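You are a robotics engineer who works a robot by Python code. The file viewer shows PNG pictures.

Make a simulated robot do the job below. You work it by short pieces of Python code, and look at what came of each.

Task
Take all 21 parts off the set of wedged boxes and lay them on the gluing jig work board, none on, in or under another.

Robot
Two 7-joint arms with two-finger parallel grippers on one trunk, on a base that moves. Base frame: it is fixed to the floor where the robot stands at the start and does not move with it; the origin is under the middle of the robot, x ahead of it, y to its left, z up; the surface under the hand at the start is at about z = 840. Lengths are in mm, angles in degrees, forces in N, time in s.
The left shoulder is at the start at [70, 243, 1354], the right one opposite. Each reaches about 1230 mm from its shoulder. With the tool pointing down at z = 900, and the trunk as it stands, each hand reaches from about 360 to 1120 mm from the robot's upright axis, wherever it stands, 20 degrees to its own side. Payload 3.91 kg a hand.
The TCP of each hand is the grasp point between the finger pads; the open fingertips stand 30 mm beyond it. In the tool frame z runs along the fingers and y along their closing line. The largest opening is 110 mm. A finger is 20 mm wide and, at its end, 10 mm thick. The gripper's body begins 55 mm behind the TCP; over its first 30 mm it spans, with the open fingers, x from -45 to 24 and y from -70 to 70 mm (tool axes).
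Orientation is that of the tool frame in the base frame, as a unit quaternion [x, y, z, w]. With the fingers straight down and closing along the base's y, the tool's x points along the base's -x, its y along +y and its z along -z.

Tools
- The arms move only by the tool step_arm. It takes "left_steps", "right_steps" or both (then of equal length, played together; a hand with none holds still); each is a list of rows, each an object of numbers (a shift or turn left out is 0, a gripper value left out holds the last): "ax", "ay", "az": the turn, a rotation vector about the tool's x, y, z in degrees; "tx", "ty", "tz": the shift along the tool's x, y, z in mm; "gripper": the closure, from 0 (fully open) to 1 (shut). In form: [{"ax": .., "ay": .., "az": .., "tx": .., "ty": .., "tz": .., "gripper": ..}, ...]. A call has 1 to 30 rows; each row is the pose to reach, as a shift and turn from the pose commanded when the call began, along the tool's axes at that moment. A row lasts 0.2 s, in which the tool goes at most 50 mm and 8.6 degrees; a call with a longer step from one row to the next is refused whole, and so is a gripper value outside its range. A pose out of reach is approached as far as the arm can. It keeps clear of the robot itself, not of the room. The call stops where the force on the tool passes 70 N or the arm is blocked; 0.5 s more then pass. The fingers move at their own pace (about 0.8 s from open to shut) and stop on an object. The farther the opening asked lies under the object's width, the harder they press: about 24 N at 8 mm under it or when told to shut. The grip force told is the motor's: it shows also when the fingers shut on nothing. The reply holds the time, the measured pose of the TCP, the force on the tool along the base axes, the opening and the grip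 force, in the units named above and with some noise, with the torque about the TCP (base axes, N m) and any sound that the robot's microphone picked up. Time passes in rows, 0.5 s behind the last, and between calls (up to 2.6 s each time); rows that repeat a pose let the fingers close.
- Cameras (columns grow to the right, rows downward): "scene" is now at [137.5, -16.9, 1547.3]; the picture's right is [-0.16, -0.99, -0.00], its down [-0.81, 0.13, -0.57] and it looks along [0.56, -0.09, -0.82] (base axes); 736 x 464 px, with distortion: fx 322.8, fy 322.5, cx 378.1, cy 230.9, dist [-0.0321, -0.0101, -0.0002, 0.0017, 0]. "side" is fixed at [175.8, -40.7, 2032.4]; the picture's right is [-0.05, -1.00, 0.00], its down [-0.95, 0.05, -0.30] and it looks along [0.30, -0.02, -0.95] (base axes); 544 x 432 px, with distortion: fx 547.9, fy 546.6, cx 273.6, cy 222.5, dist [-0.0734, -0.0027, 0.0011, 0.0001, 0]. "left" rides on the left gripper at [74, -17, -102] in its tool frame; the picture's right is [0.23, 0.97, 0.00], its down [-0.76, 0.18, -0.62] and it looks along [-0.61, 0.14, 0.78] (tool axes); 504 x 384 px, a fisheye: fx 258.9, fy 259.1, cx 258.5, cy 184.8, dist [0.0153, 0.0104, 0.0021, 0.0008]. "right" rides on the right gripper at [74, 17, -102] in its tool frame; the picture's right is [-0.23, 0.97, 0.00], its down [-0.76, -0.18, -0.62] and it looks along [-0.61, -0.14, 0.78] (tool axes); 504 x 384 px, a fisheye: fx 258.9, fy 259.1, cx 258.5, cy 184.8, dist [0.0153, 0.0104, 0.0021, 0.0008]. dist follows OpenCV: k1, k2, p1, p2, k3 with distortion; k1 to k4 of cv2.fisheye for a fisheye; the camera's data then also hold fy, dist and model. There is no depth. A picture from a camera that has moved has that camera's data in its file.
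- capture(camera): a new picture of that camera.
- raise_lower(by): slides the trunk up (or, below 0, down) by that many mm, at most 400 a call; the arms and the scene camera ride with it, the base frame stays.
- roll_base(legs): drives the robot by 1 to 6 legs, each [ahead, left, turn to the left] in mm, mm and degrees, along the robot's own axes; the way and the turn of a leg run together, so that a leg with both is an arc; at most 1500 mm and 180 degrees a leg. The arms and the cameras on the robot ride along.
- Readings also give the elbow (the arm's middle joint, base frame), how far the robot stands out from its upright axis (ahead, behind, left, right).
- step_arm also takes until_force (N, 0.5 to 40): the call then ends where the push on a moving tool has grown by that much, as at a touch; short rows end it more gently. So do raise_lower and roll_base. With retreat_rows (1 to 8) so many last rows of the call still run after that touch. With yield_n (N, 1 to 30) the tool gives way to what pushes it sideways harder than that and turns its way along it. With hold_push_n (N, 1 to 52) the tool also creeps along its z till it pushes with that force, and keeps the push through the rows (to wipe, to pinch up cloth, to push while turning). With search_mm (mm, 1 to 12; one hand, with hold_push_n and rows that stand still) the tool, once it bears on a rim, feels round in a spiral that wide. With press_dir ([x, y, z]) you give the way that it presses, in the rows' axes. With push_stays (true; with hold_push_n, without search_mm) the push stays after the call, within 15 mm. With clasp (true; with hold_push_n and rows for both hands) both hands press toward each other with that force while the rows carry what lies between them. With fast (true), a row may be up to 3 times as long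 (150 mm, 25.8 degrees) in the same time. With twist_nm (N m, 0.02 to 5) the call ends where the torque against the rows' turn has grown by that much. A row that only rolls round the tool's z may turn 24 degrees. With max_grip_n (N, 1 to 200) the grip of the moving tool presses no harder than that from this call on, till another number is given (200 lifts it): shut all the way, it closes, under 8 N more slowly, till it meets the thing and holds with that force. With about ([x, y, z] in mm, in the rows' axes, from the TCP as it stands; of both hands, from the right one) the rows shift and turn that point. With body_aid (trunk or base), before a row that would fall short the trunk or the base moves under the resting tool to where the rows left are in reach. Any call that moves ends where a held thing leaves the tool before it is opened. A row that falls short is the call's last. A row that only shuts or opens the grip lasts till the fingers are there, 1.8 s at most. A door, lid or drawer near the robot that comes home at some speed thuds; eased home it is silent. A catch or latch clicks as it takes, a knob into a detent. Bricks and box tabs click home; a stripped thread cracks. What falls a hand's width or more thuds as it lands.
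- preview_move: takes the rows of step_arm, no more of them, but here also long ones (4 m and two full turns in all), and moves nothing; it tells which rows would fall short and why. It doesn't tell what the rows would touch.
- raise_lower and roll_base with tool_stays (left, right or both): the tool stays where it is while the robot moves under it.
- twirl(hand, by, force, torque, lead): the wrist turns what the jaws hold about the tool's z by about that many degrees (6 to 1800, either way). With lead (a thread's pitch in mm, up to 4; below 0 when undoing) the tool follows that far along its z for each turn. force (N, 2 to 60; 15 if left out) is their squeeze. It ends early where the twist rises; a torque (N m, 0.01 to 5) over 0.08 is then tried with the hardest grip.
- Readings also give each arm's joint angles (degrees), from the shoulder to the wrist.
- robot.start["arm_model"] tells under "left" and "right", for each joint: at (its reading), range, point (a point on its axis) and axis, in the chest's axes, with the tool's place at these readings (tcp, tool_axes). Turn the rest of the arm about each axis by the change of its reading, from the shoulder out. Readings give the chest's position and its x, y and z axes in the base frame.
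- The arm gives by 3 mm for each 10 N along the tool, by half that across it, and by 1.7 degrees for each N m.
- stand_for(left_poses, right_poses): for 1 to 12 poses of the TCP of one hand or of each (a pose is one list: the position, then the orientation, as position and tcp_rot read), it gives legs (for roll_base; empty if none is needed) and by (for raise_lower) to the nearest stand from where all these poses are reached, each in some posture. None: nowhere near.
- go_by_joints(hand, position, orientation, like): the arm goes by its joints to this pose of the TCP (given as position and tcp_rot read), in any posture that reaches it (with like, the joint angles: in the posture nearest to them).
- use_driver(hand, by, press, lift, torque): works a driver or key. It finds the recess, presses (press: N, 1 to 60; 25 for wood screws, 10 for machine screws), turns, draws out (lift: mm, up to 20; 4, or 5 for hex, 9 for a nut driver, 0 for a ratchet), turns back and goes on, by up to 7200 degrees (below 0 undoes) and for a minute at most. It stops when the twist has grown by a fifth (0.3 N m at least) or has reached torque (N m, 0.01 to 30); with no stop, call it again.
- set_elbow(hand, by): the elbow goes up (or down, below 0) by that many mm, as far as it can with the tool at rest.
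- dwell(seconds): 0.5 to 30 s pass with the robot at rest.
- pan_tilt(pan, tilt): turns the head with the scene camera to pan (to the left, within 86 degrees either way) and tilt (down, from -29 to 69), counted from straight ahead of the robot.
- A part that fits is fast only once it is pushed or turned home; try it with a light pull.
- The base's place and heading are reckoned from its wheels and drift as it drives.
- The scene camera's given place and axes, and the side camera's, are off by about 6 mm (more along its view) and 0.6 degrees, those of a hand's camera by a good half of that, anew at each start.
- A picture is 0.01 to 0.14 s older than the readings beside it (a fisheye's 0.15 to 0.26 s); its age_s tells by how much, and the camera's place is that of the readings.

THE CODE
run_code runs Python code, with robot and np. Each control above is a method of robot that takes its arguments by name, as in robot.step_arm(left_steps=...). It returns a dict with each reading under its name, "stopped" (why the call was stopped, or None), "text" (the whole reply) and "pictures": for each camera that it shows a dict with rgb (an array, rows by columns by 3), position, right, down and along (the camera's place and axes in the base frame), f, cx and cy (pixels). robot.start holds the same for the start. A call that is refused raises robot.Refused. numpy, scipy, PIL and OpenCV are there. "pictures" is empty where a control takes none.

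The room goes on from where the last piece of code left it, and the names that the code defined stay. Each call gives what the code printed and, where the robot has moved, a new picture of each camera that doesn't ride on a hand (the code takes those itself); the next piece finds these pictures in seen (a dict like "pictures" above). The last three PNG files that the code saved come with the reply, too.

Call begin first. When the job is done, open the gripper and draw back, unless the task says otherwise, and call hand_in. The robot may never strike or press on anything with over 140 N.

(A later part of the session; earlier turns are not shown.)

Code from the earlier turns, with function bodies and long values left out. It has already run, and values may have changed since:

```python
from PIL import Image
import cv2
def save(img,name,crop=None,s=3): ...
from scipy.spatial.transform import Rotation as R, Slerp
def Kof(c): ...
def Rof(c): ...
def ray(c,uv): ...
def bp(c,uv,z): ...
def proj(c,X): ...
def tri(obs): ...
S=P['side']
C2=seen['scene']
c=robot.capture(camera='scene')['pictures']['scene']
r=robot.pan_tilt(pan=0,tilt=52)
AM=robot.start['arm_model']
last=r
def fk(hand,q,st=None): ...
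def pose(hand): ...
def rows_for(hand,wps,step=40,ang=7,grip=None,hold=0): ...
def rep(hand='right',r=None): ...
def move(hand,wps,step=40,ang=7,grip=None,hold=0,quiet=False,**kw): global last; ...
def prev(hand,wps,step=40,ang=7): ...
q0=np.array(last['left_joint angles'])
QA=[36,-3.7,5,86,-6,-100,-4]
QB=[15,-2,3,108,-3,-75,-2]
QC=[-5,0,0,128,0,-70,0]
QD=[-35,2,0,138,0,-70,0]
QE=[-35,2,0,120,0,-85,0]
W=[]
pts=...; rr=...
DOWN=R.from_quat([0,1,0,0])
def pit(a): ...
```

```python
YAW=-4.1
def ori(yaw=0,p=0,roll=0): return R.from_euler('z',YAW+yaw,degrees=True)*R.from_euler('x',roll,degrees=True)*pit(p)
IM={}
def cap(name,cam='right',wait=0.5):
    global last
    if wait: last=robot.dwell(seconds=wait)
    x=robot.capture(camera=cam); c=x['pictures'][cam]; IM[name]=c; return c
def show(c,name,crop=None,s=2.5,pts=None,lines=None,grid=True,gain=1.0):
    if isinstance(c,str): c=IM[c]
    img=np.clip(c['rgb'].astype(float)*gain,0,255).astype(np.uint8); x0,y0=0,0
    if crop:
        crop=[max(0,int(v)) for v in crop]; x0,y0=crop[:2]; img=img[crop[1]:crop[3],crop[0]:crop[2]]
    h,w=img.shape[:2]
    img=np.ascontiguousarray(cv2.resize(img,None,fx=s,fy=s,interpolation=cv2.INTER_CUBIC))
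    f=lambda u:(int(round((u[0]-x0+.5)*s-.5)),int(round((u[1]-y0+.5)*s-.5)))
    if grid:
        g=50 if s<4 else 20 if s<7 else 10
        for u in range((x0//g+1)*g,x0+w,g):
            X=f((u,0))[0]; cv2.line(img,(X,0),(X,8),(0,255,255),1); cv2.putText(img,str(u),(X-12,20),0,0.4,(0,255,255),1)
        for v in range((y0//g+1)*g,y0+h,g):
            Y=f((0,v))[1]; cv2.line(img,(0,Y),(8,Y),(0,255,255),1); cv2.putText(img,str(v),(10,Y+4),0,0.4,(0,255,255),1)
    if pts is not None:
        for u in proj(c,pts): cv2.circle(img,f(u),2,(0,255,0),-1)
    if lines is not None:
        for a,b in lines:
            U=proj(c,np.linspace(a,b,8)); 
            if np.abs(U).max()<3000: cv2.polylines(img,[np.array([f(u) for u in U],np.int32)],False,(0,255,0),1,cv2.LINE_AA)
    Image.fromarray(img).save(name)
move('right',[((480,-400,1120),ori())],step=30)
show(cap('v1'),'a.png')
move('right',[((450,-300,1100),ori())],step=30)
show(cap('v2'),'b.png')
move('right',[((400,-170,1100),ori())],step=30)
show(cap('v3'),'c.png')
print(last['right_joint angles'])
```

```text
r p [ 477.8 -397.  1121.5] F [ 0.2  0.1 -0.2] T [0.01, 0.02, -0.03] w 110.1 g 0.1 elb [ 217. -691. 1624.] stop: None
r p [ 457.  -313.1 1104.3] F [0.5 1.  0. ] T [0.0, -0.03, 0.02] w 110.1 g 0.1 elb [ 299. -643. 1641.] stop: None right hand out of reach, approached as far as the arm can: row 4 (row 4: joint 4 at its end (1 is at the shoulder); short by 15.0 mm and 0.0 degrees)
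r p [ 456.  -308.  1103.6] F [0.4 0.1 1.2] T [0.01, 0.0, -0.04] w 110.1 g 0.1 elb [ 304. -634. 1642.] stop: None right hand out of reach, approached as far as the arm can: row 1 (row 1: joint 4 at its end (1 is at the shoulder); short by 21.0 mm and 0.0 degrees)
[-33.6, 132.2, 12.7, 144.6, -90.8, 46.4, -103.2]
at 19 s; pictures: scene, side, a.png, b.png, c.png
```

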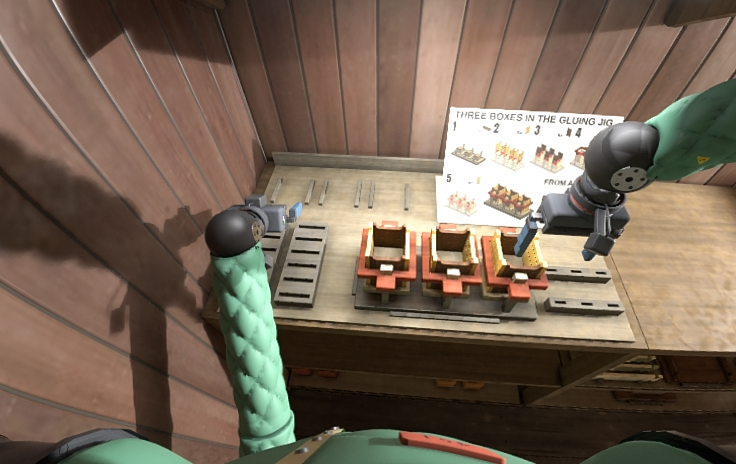

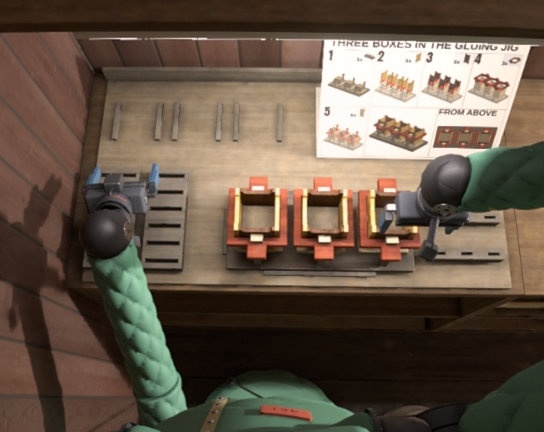

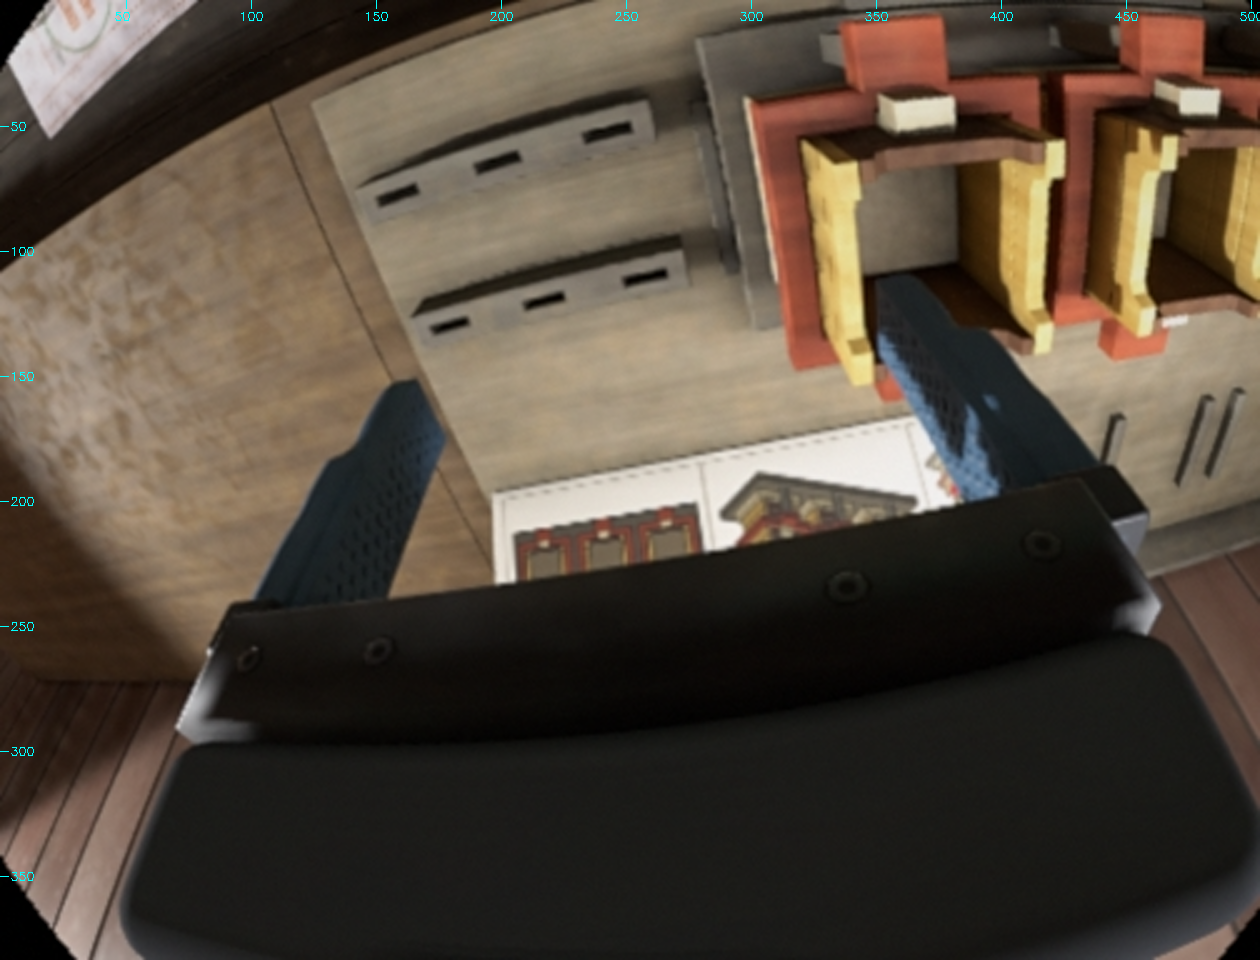

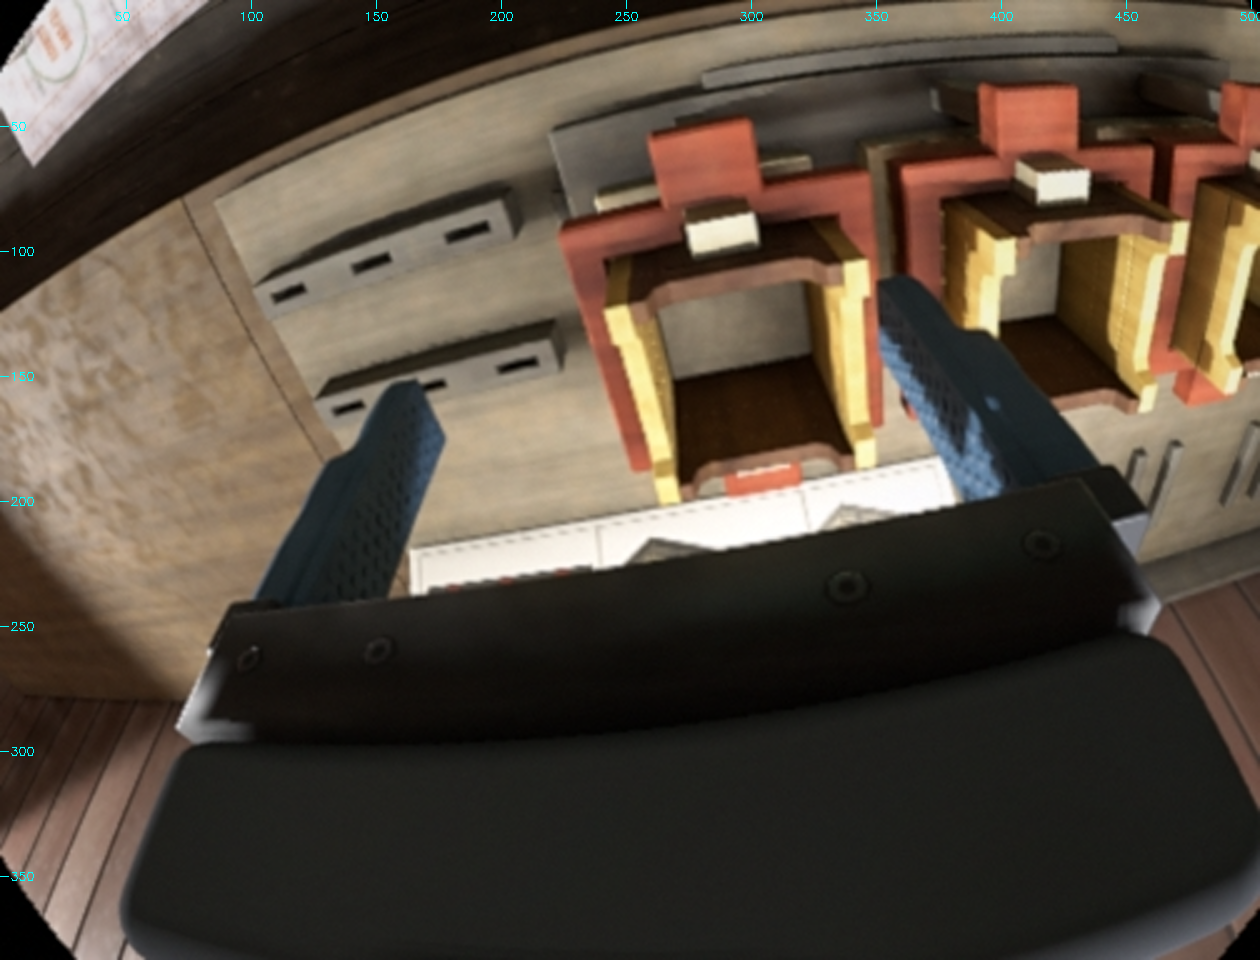

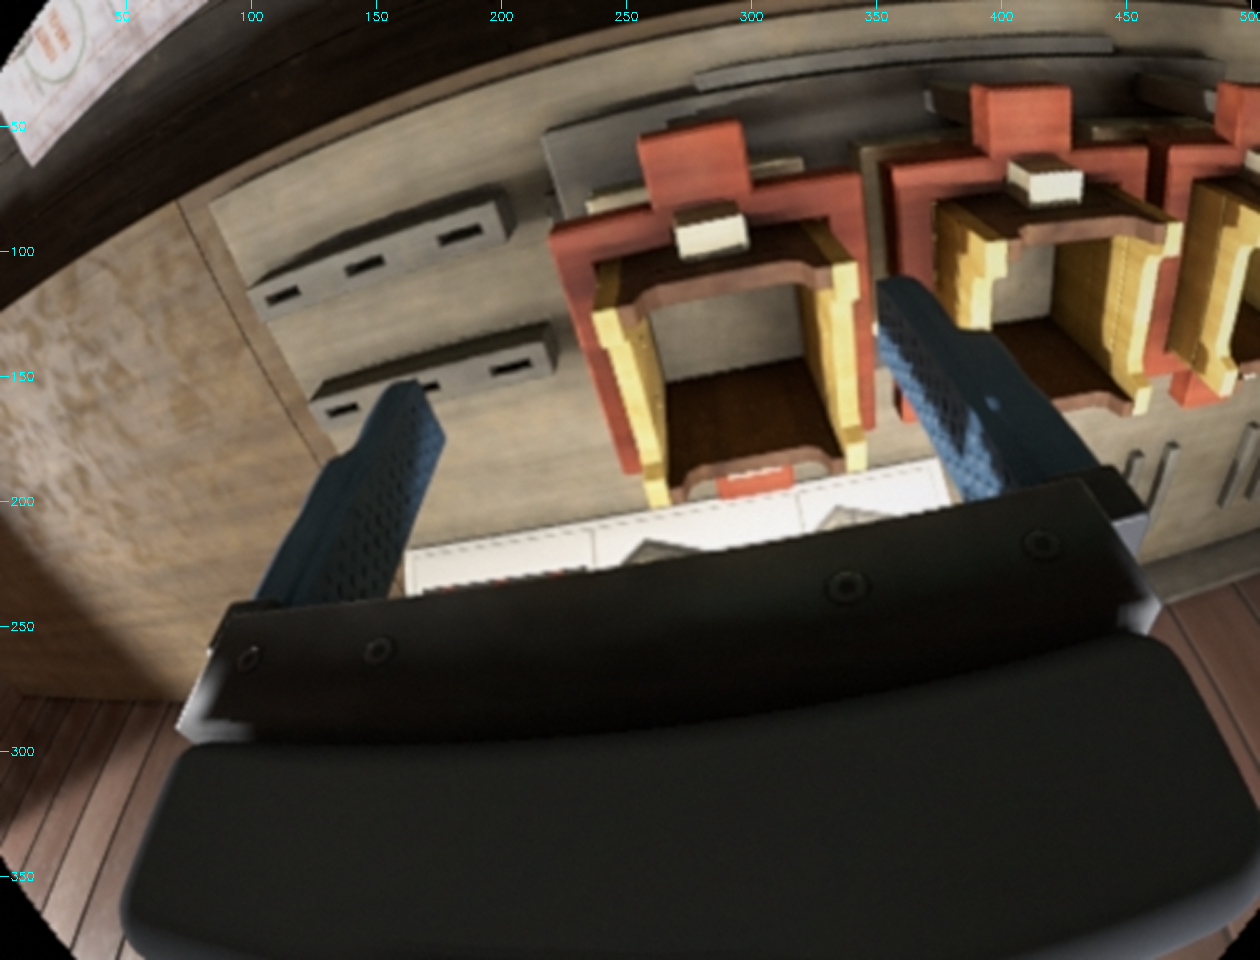

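```python
last=robot.raise_lower(by=125,tool_stays='right'); rep('right'); rep('left'); print(last['right_joint angles'],last['trunk travel left (down, up)'])
move('right',[((450,-180,1080),ori())],step=30)
show(cap('v4'),'a.png')
move('right',[((460,-40,1080),ori())],step=30)
show(cap('v5'),'b.png')
print(last['right_joint angles'])
move('right',[((600,-50,1080),ori())],step=30)
show(cap('v6'),'c.png')
print(last['right_joint angles'])
```

```text
r p [ 455.8 -308.3 1103.3] F [-0.7  0.3  0.1] T [0.01, 0.02, 0.01] w 110.1 g 0.1 elb [ 394. -627. 1674.] stop: None
l p [ 618.3  244.9 1137. ] F [-0.5  0.2 -0.8] T [-0.02, -0.01, 0.01] w 109.9 g 0.1 elb [ 68. 183. 939.] stop: None
[-53.5, 133.3, 15.1, 140.3, -111.9, 42.6, -89.1] [-924.0, 16.0]
r p [ 449.9 -184.  1084.5] F [ 0.1 -0.7 -0.8] T [-0.01, 0.02, -0.02] w 110.1 g 0.2 elb [ 505. -531. 1630.] stop: stopped in row 5 (right hand): the arm was blocked; the commanded pose is now the measured one
r p [ 449.9 -180.7 1084.9] F [ 0.2 -0.4 -0.4] T [0.0, 0.03, -0.02] w 110.1 g 0.1 elb [ 506. -526. 1631.] stop: None right hand out of reach, approached as far as the arm can: row 1 (row 1: joint 1, 2 at its end (1 is at the shoulder); short by 25.0 mm and 0.0 degrees)
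[-66.7, 146.3, 31.0, 139.8, -114.6, 46.8, -70.2]
r p [ 452.1 -178.8 1086.8] F [0.1 0.3 0.2] T [-0.02, -0.03, 0.02] w 110.1 g 0.1 elb [ 506. -525. 1636.] stop: None right hand out of reach, approached as far as the arm can: row 1 (row 1: joint 1, 2 at its end (1 is at the shoulder); short by 24.0 mm and 0.0 degrees)
[-66.6, 146.6, 31.1, 139.3, -113.8, 46.5, -70.8]
at 26 s; pictures: scene, side, a.png, b.png, c.png
```

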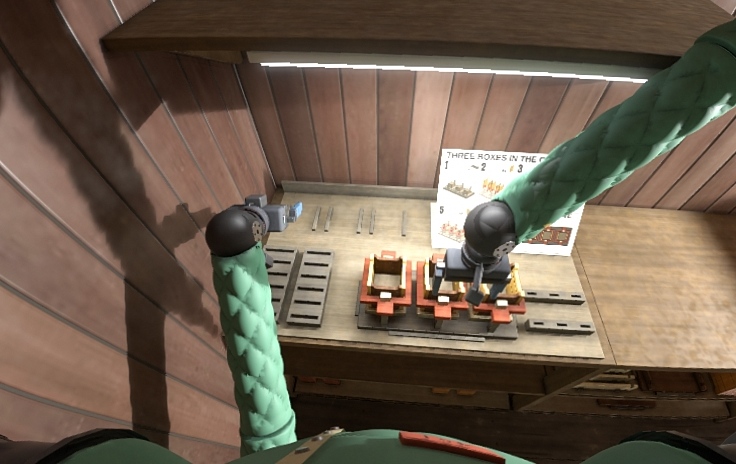

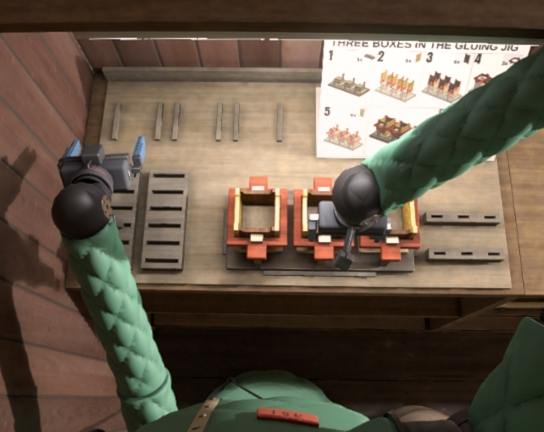

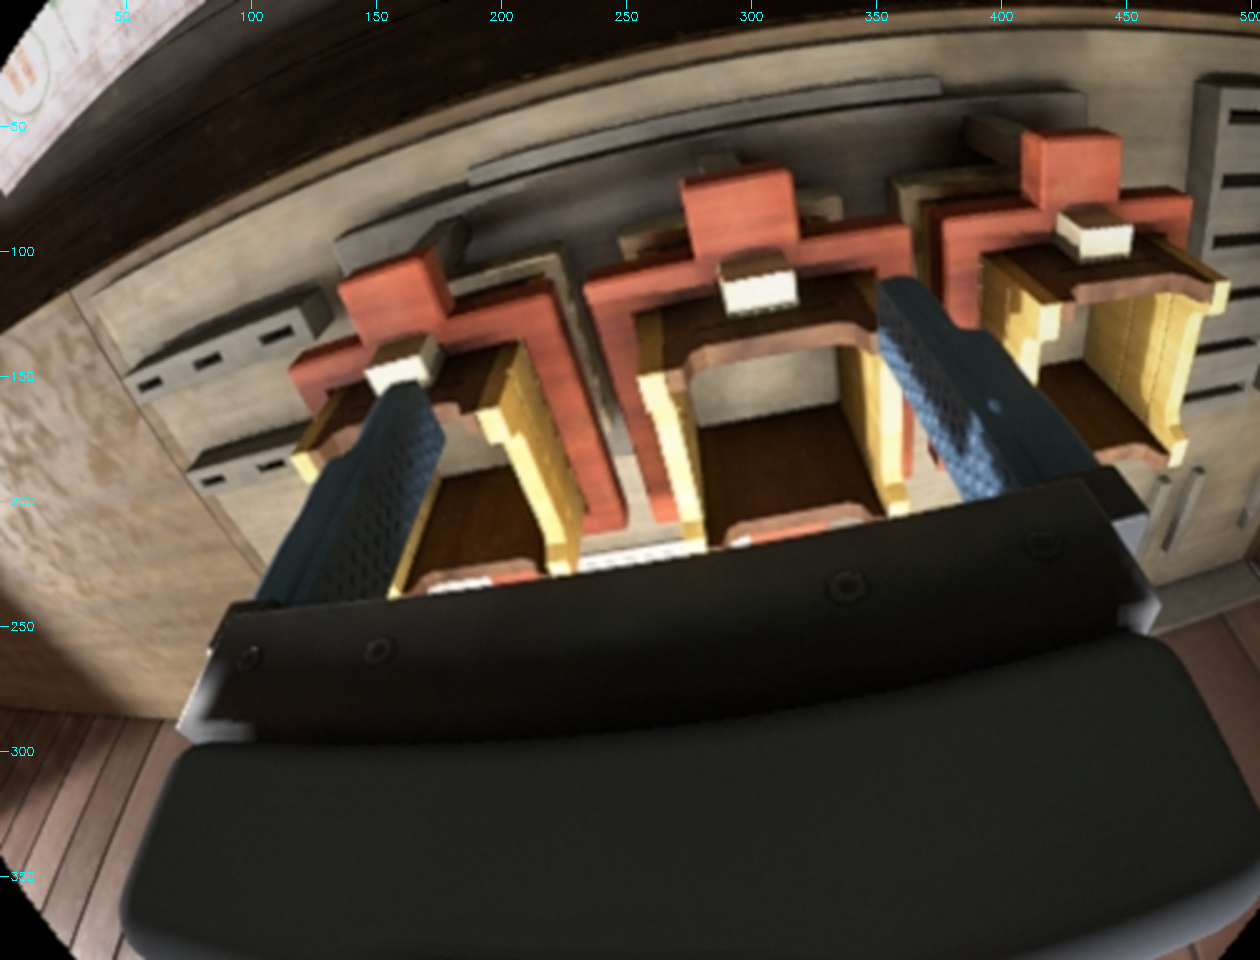

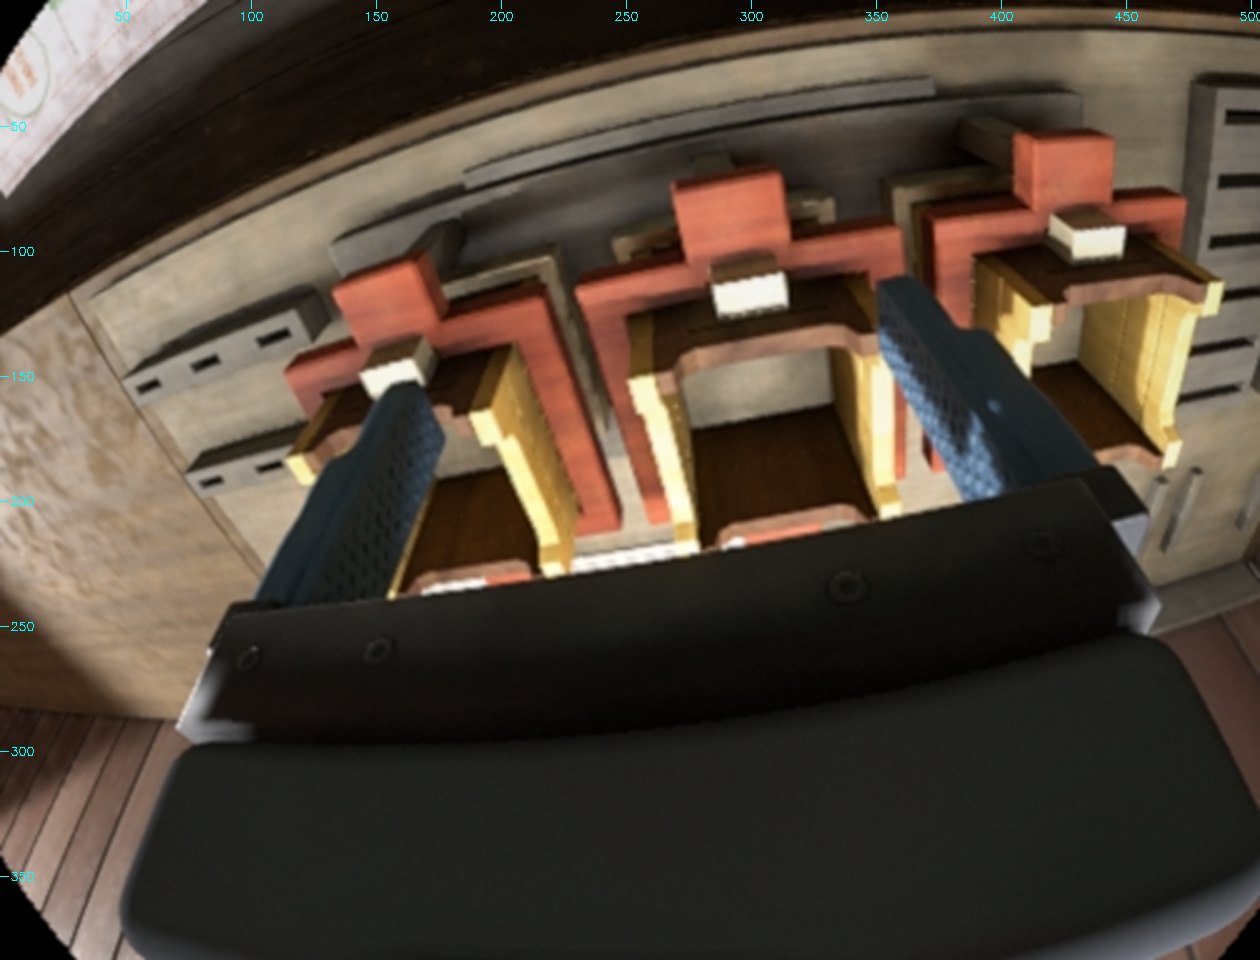

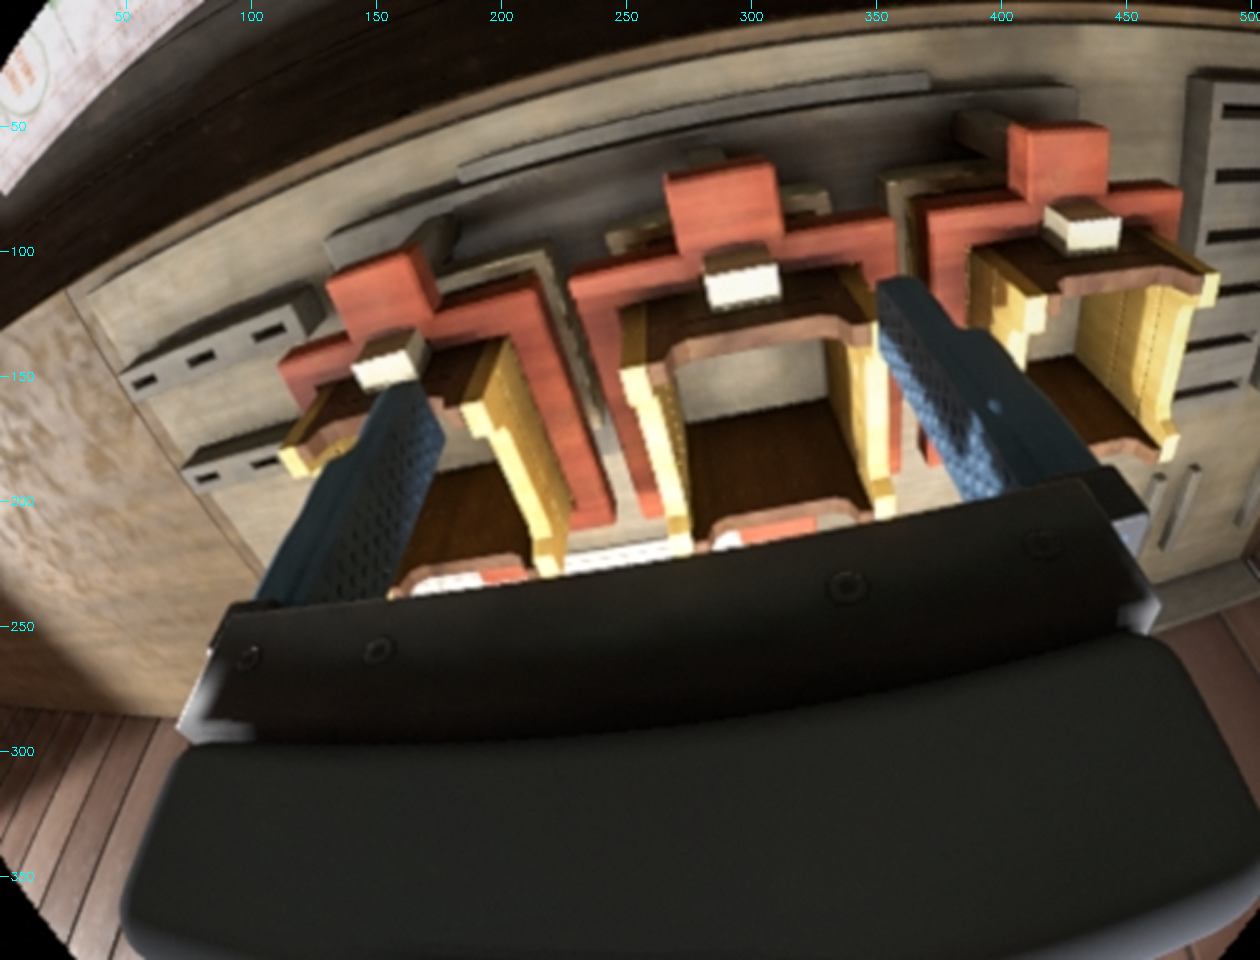

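```python
from scipy.optimize import least_squares
def ik(hand,p,rot,q0,elb=None,st=None,we=0.02):
    rg=np.array(AM[hand]['range'])
    def f(q):
        pts,rr=fk(hand,q,st)
        e=[pts[7]-p,(rot.inv()*rr).as_rotvec()*300,(q-q0)*0.002]
        if elb is not None: e.append([we*(pts[3][2]-elb)])
        return np.concatenate(e)
    s=least_squares(f,np.clip(q0,rg[:,0]+3,rg[:,1]-3),bounds=(rg[:,0]+2,rg[:,1]-2))
    pts,rr=fk(hand,s.x,st)
    return s.x,pts,np.linalg.norm(s.fun[:6])
move('right',[((450,-300,1090),ori()),((450,-560,1090),ori())],step=25)
print(last['right_joint angles'])
qg=np.array([50,40,-80,110,60,60,0.])
for nm,p in dict(cur=(450,-560,1090),wh=(430,-520,900),b3=(450,-290,1000),b3u=(450,-290,1130),b1=(470,-20,1000),b1u=(470,-20,1130),rk=(480,300,1000),rku=(480,300,1130),rk2=(690,300,1000),rail=(830,250,880)).items():
  for g in ([50,40,-80,110,60,-60,0.],):
    q,pts,e=ik('right',np.array(p,float),ori(),np.array(g),elb=1330)
    print(nm,q,pts[3],round(e,1))
```

```text
r p [ 452.1 -558.4 1088.4] F [-0.9  0.1 -0.3] T [0.01, 0.01, 0.0] w 110.1 g 0.1 elb [ 222. -716. 1699.] stop: None
[-26.5, 120.7, -21.1, 127.7, -96.9, 34.1, -132.7]
cur [ 123.3  100.3 -145.   126.6   71.9  -76.2   35.4] [  19.8 -780.3 1410.6] 0.1
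wh [-13.2  76.3 -26.8 118.2  56.1 -63.6  42.2] [  66.1 -765.9 1330.3] 0.0
b3 [ 51.7  67.5 -88.7 133.3  55.5 -76.1  74. ] [ 256.4 -729.9 1329.9] 0.0
b3u [ 43.5  69.6 -63.6 141.2  66.9 -90.5  71.9] [ 230.  -739.5 1330.1] 0.0
b1 [  73.3   31.6 -110.4  125.4   60.9  -75.8  104.2] [ 522.  -497.8 1329.9] 0.0
b1u [ 71.6  34.3 -93.3 132.5  69.8 -90.3 102.6] [ 509.6 -518.9 1329.9] 0.0
rk [  75.    -4.2 -108.9   97.5   72.5  -75.   110.6] [ 582.3 -169.6 1329.9] 0.0
rku [ 74.2  -1.9 -94.4 103.7  73.9 -90.  110.3] [ 584.8 -189.4 1329.9] 0.0
rk2 [  74.7   -4.2 -103.2   73.8   78.4  -74.6   85.5] [ 582.1 -168.4 1329.9] 0.0
rail [  75.6  -14.1 -127.2   42.2  106.4  -57.5   60.2] [ 562.3  -84.1 1329.5] 0.0
at 30 s; pictures: scene, side
```

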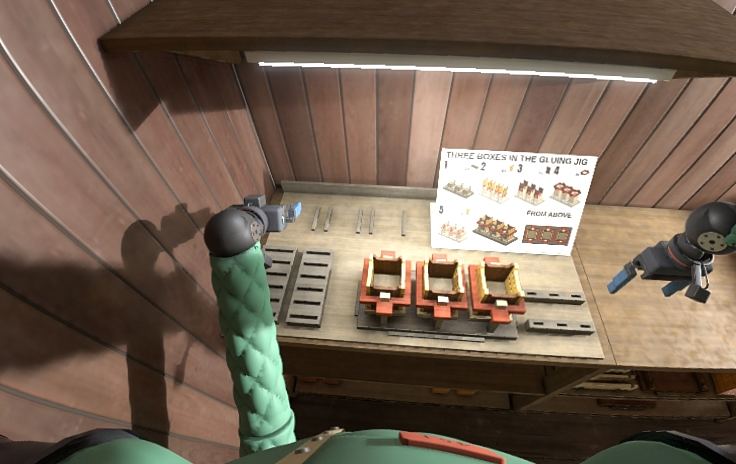

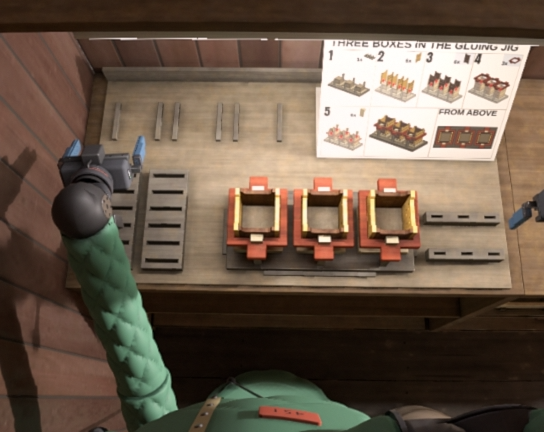

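```python
qc=np.array(last['right_joint angles'])
pt=np.array([460,-500,1090.])
qt,pts,e=ik('right',pt,ori(),np.array([10,70,-40,125,-120,80,-130.]),elb=1300)
print(qt,pts[3],e)
for t in np.linspace(0,1,9):
    pts,rr=fk('right',qc+(qt-qc)*t); print(pts[3],pts[5],pts[7],rr.apply([0,0,1]).round(2).tolist())
```

```text
[ 118.8   91.4 -145.   129.8 -108.    70.8 -134.1] [  87.9 -785.6 1455. ] 0.06996458111948436
[ 214.5 -716.5 1700. ] [ 444.2 -555.8 1285.2] [ 445.5 -556.3 1095.2] [0.01, -0.0, -1.0]
[ 127.7 -736.4 1697.7] [ 409.5 -601.5 1306.5] [ 415.  -609.6 1116.8] [0.03, -0.04, -1.0]
[  56.  -752.6 1666.9] [ 378.8 -625.6 1306. ] [ 385.7 -632.2 1116.2] [0.04, -0.03, -1.0]
[   7.7 -765.2 1617.1] [ 361.9 -629.  1290.5] [ 369.  -628.1 1100.6] [0.04, 0.0, -1.0]
[ -13.4 -774.4 1560. ] [ 362.5 -615.  1270.4] [ 369.  -604.7 1080.7] [0.03, 0.05, -1.0]
[  -8.7 -780.5 1507.5] [ 378.8 -588.9 1255.1] [ 383.7 -571.2 1066. ] [0.03, 0.09, -1.0]
[  16.  -784.1 1469.1] [ 404.9 -556.8 1250.9] [ 407.5 -537.1 1061.9] [0.01, 0.1, -0.99]
[  51.6 -785.7 1451. ] [ 433.9 -525.2 1259.6] [ 434.4 -511.3 1070.1] [0.0, 0.07, -1.0]
[  87.9 -785.6 1455. ] [ 460.  -500.1 1280. ] [ 460. -500. 1090.] [0.0, 0.0, -1.0]
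at 30 s; pictures: none, as the robot has not moved
```

```python
pt=np.array([470,-480,1070.])
for g in ([0,65,-20,125,-115,88,-130.],[20,60,-40,125,-115,88,-130.]):
    qt,pts,e=ik('right',pt,ori(),np.array(g),elb=1280,we=0.01)
    print(qt,pts[3],e)
for t in np.linspace(0,1,9):
    pts,rr=fk('right',qc+(qt-qc)*t); print(pts[3],pts[5],pts[7],rr.apply([0,0,1]).round(2).tolist())
```

```text
[ -16.2   68.9   -0.9  129.  -116.9   89.6 -139.6] [  48.1 -748.7 1280.1] 6.239296036072867e-05
[ -16.2   68.9   -0.9  129.  -116.8   89.6 -139.6] [  48.1 -748.7 1280.1] 0.00012704885234692207
[ 214.5 -716.5 1700. ] [ 444.2 -555.8 1285.2] [ 445.5 -556.3 1095.2] [0.01, -0.0, -1.0]
[ 187.3 -742.6 1654.5] [ 446.2 -544.2 1274.7] [ 445.7 -542.8 1084.7] [-0.0, 0.01, -1.0]
[ 161.2 -762.8 1605.7] [ 449.2 -532.6 1267. ] [ 447.9 -530.1 1076.9] [-0.01, 0.01, -1.0]
[ 136.6 -776.6 1554.1] [ 452.7 -521.4 1261.6] [ 451.5 -518.4 1071.6] [-0.01, 0.02, -1.0]
[ 113.9 -784.  1500.5] [ 456.5 -510.8 1258.5] [ 456.  -508.  1068.5] [-0.0, 0.01, -1.0]
[  93.5 -784.9 1445.5] [ 460.4 -501.3 1257.2] [ 460.6 -499.  1067.1] [0.0, 0.01, -1.0]
[  75.5 -779.2 1390. ] [ 464.1 -492.9 1257.3] [ 464.9 -491.5 1067.3] [0.0, 0.01, -1.0]
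[  60.4 -767.1 1334.6] [ 467.4 -485.8 1258.4] [ 468.2 -485.2 1068.4] [0.0, 0.0, -1.0]
[  48.1 -748.7 1280.1] [ 470.  -480.1 1260. ] [ 470. -480. 1070.] [-0.0, -0.0, -1.0]
at 30 s; pictures: none, as the robot has not moved
```

```python
last=robot.go_by_joints(hand='right',position=pt.tolist(),orientation=ori().as_quat().tolist(),like=qt.tolist()); rep(); print(last['right_joint angles'])
if last['right_joint angles'][1]<85:
    move('right',[((480,-300,1085),ori())],step=25); print(last['right_joint angles'])
    move('right',[((480,-170,1085),ori())],step=25); print(last['right_joint angles'])
```

```text
r p [ 470.1 -480.  1070.7] F [0.  0.2 0.1] T [-0.02, 0.01, -0.01] w 110.1 g 0.0 elb [  43. -748. 1279.] stop: None
[-18.1, 68.2, 1.5, 130.3, -117.2, 90.3, -139.7]
r p [ 479.9 -299.9 1084. ] F [ 0.4  0.9 -0.2] T [-0.02, -0.01, -0.01] w 110.1 g 0.1 elb [ 175. -686. 1186.] stop: None
[13.7, 57.1, -32.1, 136.6, -123.3, 103.1, -119.8]
r p [ 482.4 -170.6 1084.5] F [-0.2  0.5  0.8] T [-0.02, -0.06, -0.05] w 110.1 g 0.1 elb [ 304. -627. 1180.] stop: None
[34.7, 48.4, -57.9, 136.2, -124.2, 104.2, -102.7]
at 39 s; pictures: scene, side
```

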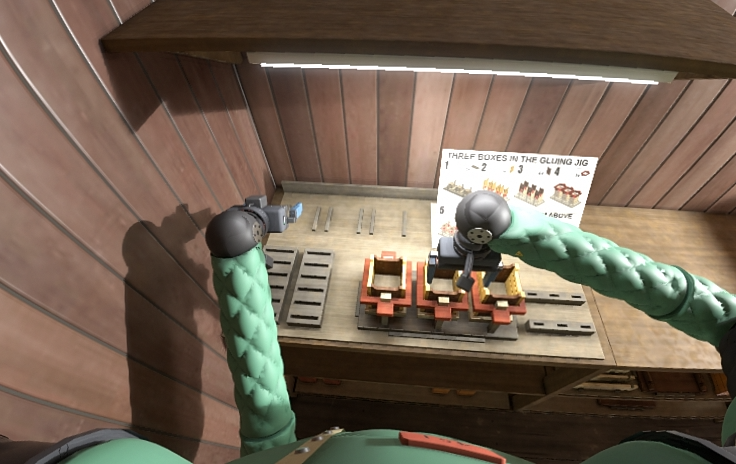

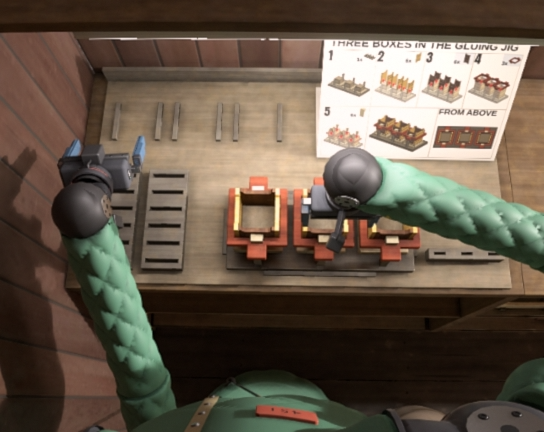

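```python
cap('w1'); rep()
move('right',[((480,-30,1085),ori())],step=25); print(last['right_joint angles'])
show(cap('w2'),'a.png'); rep()
move('right',[((570,-40,1085),ori())],step=25); print(last['right_joint angles'])
show(cap('w3'),'b.png')
move('right',[((560,-180,1085),ori())],step=25); print(last['right_joint angles'])
show(cap('w4'),'c.png')
```

```text
r p [ 483.9 -168.7 1083.3] F [-0.4 -0.5  0. ] T [-0.05, -0.02, -0.01] w 110.1 g 0.0 elb [ 304. -627. 1180.] stop: None
r p [ 478.2  -31.8 1086.4] F [-1.4  0.2 -0.4] T [0.0, -0.03, 0.01] w 110.1 g 0.1 elb [ 438. -523. 1199.] stop: None
[51.5, 35.0, -77.8, 131.7, -121.5, 101.6, -85.8]
r p [ 478.2  -30.  1086.4] F [ 0.7 -0.2 -0.2] T [-0.03, 0.01, 0.0] w 110.1 g 0.1 elb [ 438. -523. 1199.] stop: None
r p [ 567.   -41.2 1082.4] F [-0.2  0.2 -0.1] T [-0.02, 0.01, 0.0] w 110.1 g 0.1 elb [ 451. -526. 1220.] stop: None
[54.7, 35.4, -75.7, 122.4, -117.9, 98.4, -94.6]
r p [ 560.7 -179.1 1085.8] F [ 0.3 -0.1 -0.2] T [-0.04, 0.02, -0.01] w 110.1 g 0.0 elb [ 370. -643. 1271.] stop: None
[53.5, 51.1, -73.8, 127.5, -116.0, 93.1, -103.5]
at 45 s; pictures: scene, side, a.png, b.png, c.png
```

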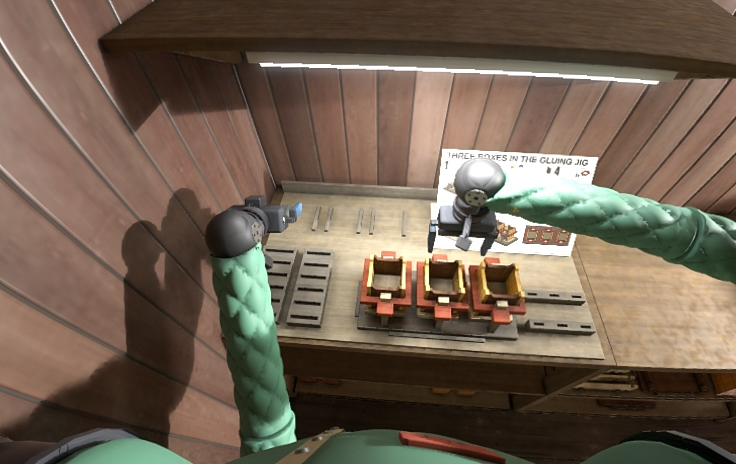

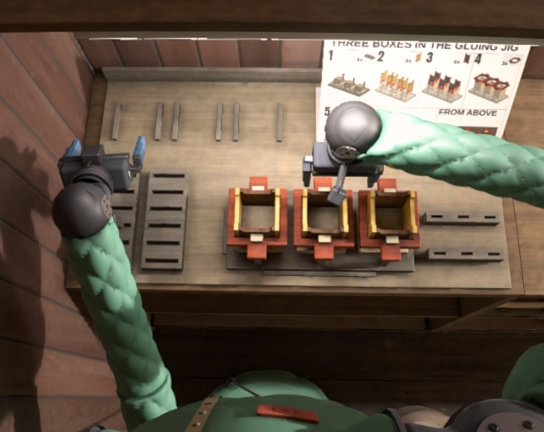

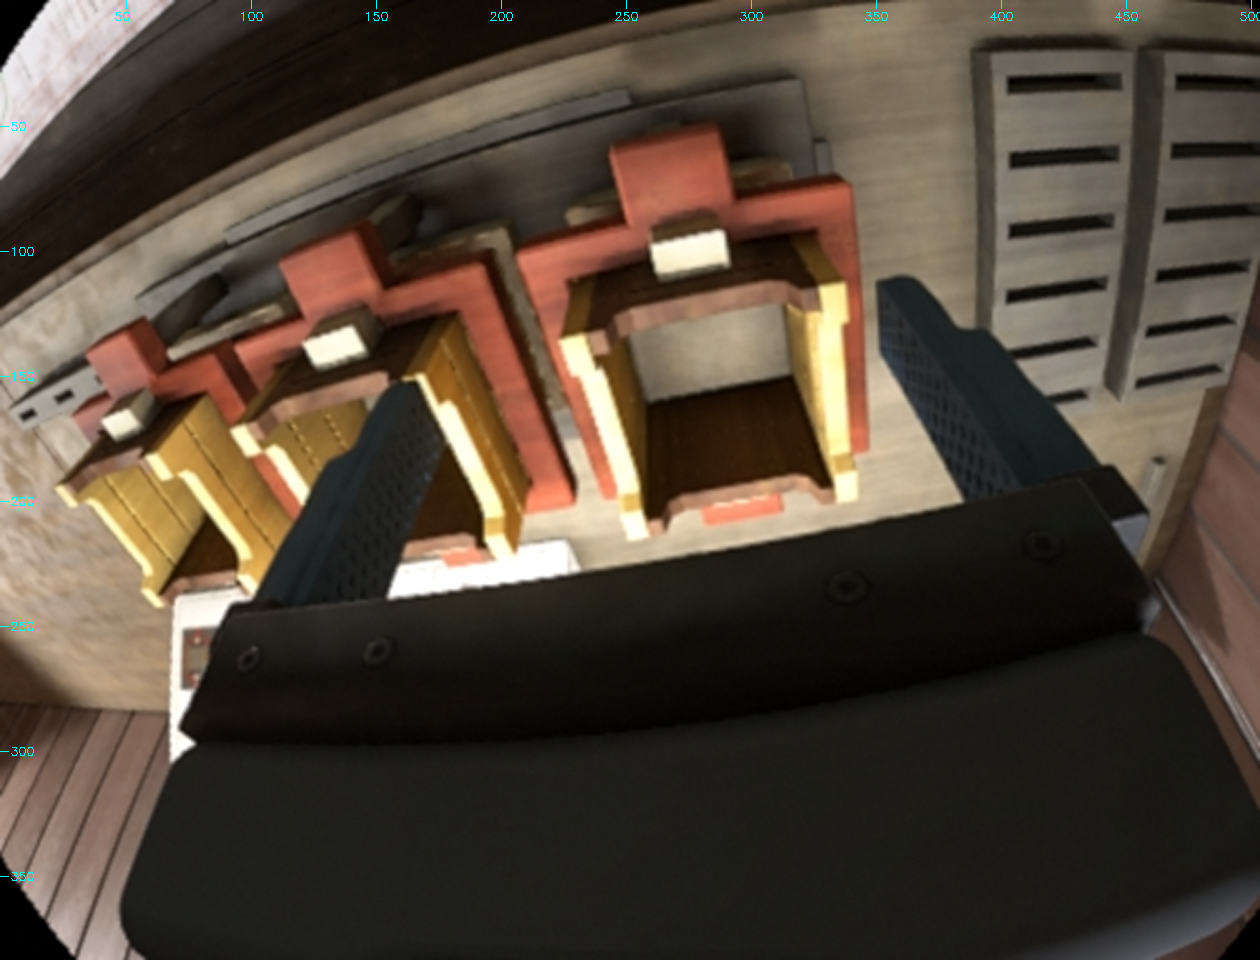

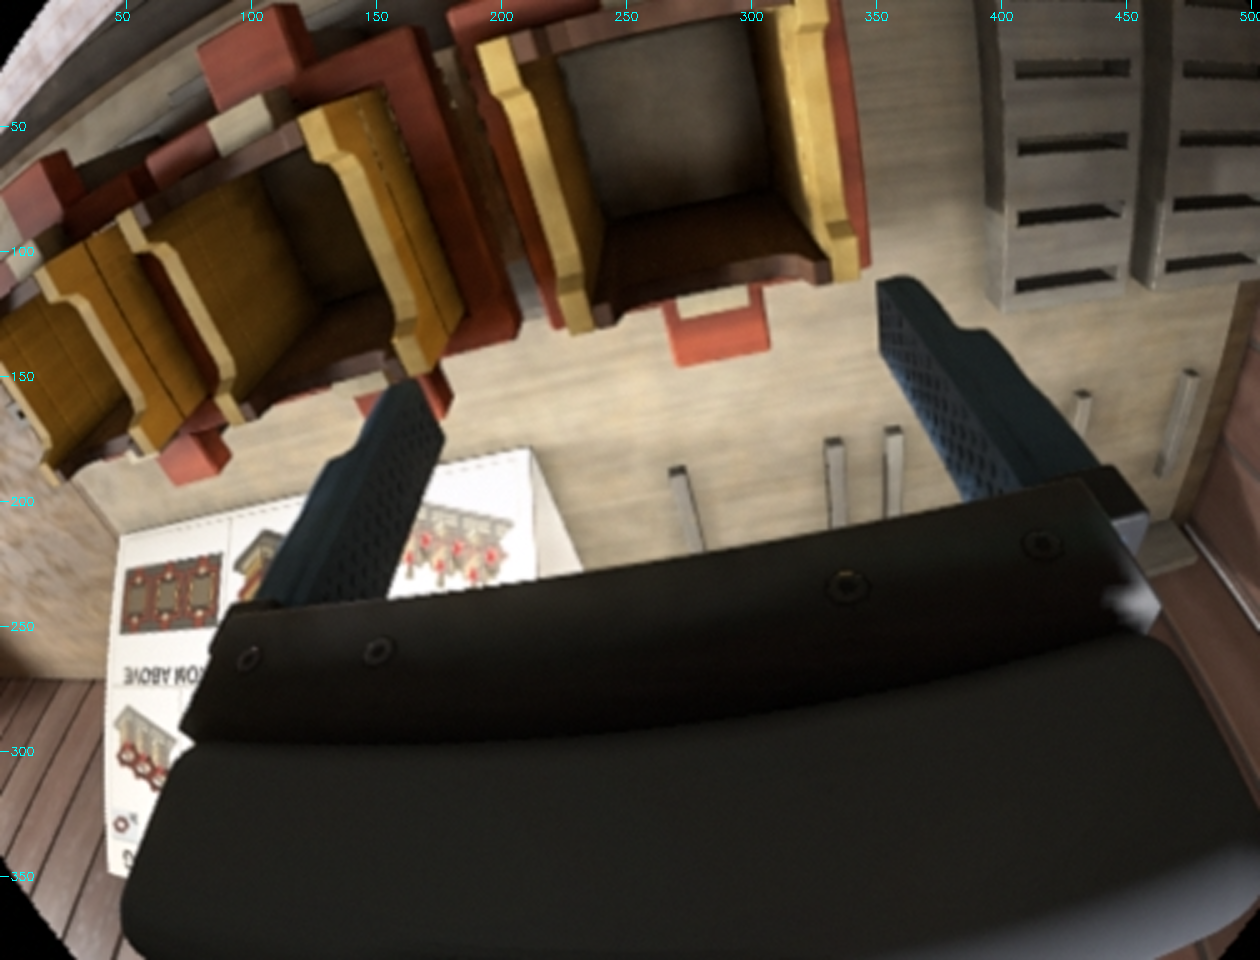

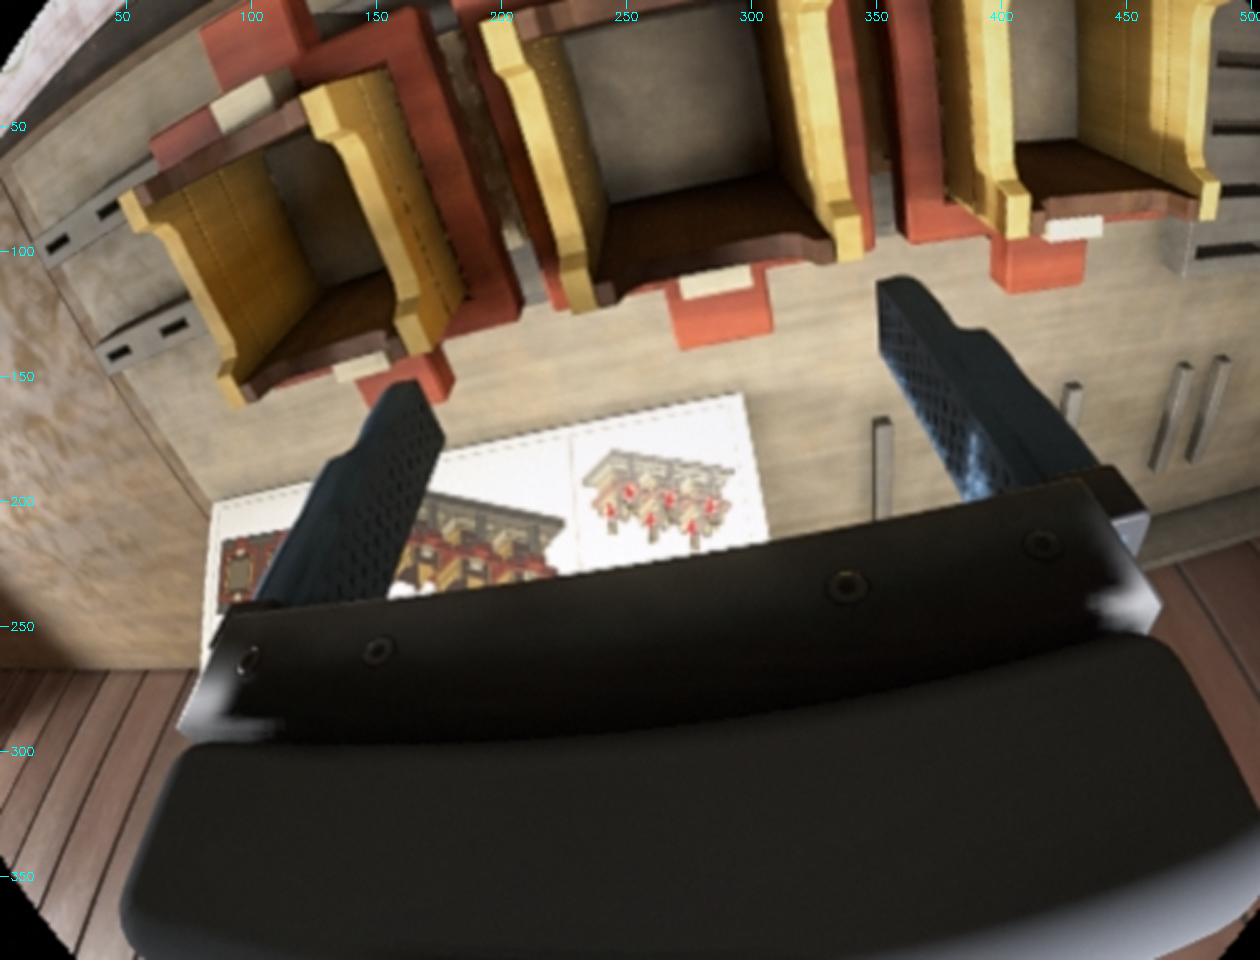

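```python
CMD={}
def cmdpose(hand): return CMD[hand] if hand in CMD else pose(hand)
def rows_for(hand,wps,step=40,ang=7,grip=None,hold=0):
    p0,r0=cmdpose(hand); pa,ra=p0,r0; rows=[]
    for w in wps:
        pb=np.array(w[0],float); rb=w[1] if w[1] is not None else ra
        s=w[2] if len(w)>2 else step
        dv=(ra.inv()*rb).as_rotvec()
        n=max(1,int(np.ceil(max(np.linalg.norm(pb-pa)/s,np.degrees(np.linalg.norm(dv))/ang)-1e-6)))
        for k in range(1,n+1):
            p=pa+(pb-pa)*k/n; rr=ra*R.from_rotvec(dv*k/n)
            t=r0.inv().apply(p-p0); a=np.degrees((r0.inv()*rr).as_rotvec())
            row=dict(tx=float(t[0]),ty=float(t[1]),tz=float(t[2]),ax=float(a[0]),ay=float(a[1]),az=float(a[2]))
            if grip is not None: row['gripper']=float(grip)
            rows.append(row)
        pa,ra=pb,rb
    rows+= [dict(rows[-1]) for _ in range(hold)]
    rows_for.end=(pa,ra)
    return rows
class Halt(Exception): pass
def move(hand,wps,step=40,ang=7,grip=None,hold=0,quiet=False,ok=False,**kw):
    global last
    rows=rows_for(hand,wps,step,ang,grip,hold); end=rows_for.end
    assert len(rows)<=30,len(rows)
    last=robot.step_arm(**{hand+'_steps':rows},**kw)
    bad=last['stopped'] or 'out of reach' in last['text']
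    if bad: CMD.pop(hand,None)
    else: CMD[hand]=end
    if not quiet or bad: rep(hand)
    if bad and not ok: raise Halt(str(last['stopped']))
    return last
def yawof(hand='right'):
    p,r=pose(hand); e=(r*ori().inv()).as_euler('xyz',degrees=True); return np.round(e,2).tolist()
move('right',[((520,-140,1085),ori(-90))],step=25,ang=8); print(last['right_joint angles'],yawof())
show(cap('w5'),'a.png'); rep()
move('right',[((520,-10,1085),ori(-90))],step=25); print(yawof())
show(cap('w6'),'b.png'); rep()
move('right',[((560,-130,1085),ori(-175))],step=25,ang=8); print(last['right_joint angles'],yawof())
show(cap('w7'),'c.png'); rep()
```

```text
r p [ 522.4 -140.4 1086.1] F [ 0.4 -0.7  0. ] T [-0.03, 0.03, 0.03] w 110.1 g 0.0 elb [ 352. -601. 1190.] stop: None
[41.6, 45.0, -62.9, 131.2, -121.9, 103.1, -11.5] [0.15, -0.33, -90.03]
r p [ 522.4 -140.5 1086.1] F [-0.5 -0.5  0.3] T [-0.02, 0.0, 0.01] w 110.1 g 0.2 elb [ 352. -601. 1190.] stop: None
r p [ 520.8   -7.8 1086. ] F [ 0.1 -0.7  0.1] T [0.02, 0.04, -0.01] w 110.1 g 0.0 elb [ 457. -499. 1198.] stop: None
[0.15, -0.33, -89.79]
r p [ 521.2   -7.8 1085.8] F [ 0.4 -0.2  1.1] T [0.02, 0.02, 0.03] w 110.1 g 0.0 elb [ 457. -499. 1198.] stop: None
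r p [ 562.3 -131.  1084.4] F [ 0.3 -0.9  0.7] T [0.02, -0.01, 0.0] w 110.1 g 0.1 elb [ 372. -587. 1191.] stop: None
[43.8, 42.8, -62.8, 126.5, -120.9, 102.6, 70.9] [0.1, -0.12, -174.64]
r p [ 560.8 -129.7 1086.3] F [-0.2  0.5  0.3] T [0.01, 0.02, -0.01] w 110.1 g 0.0 elb [ 372. -587. 1191.] stop: None
at 54 s; pictures: scene, side, a.png, b.png, c.png
```

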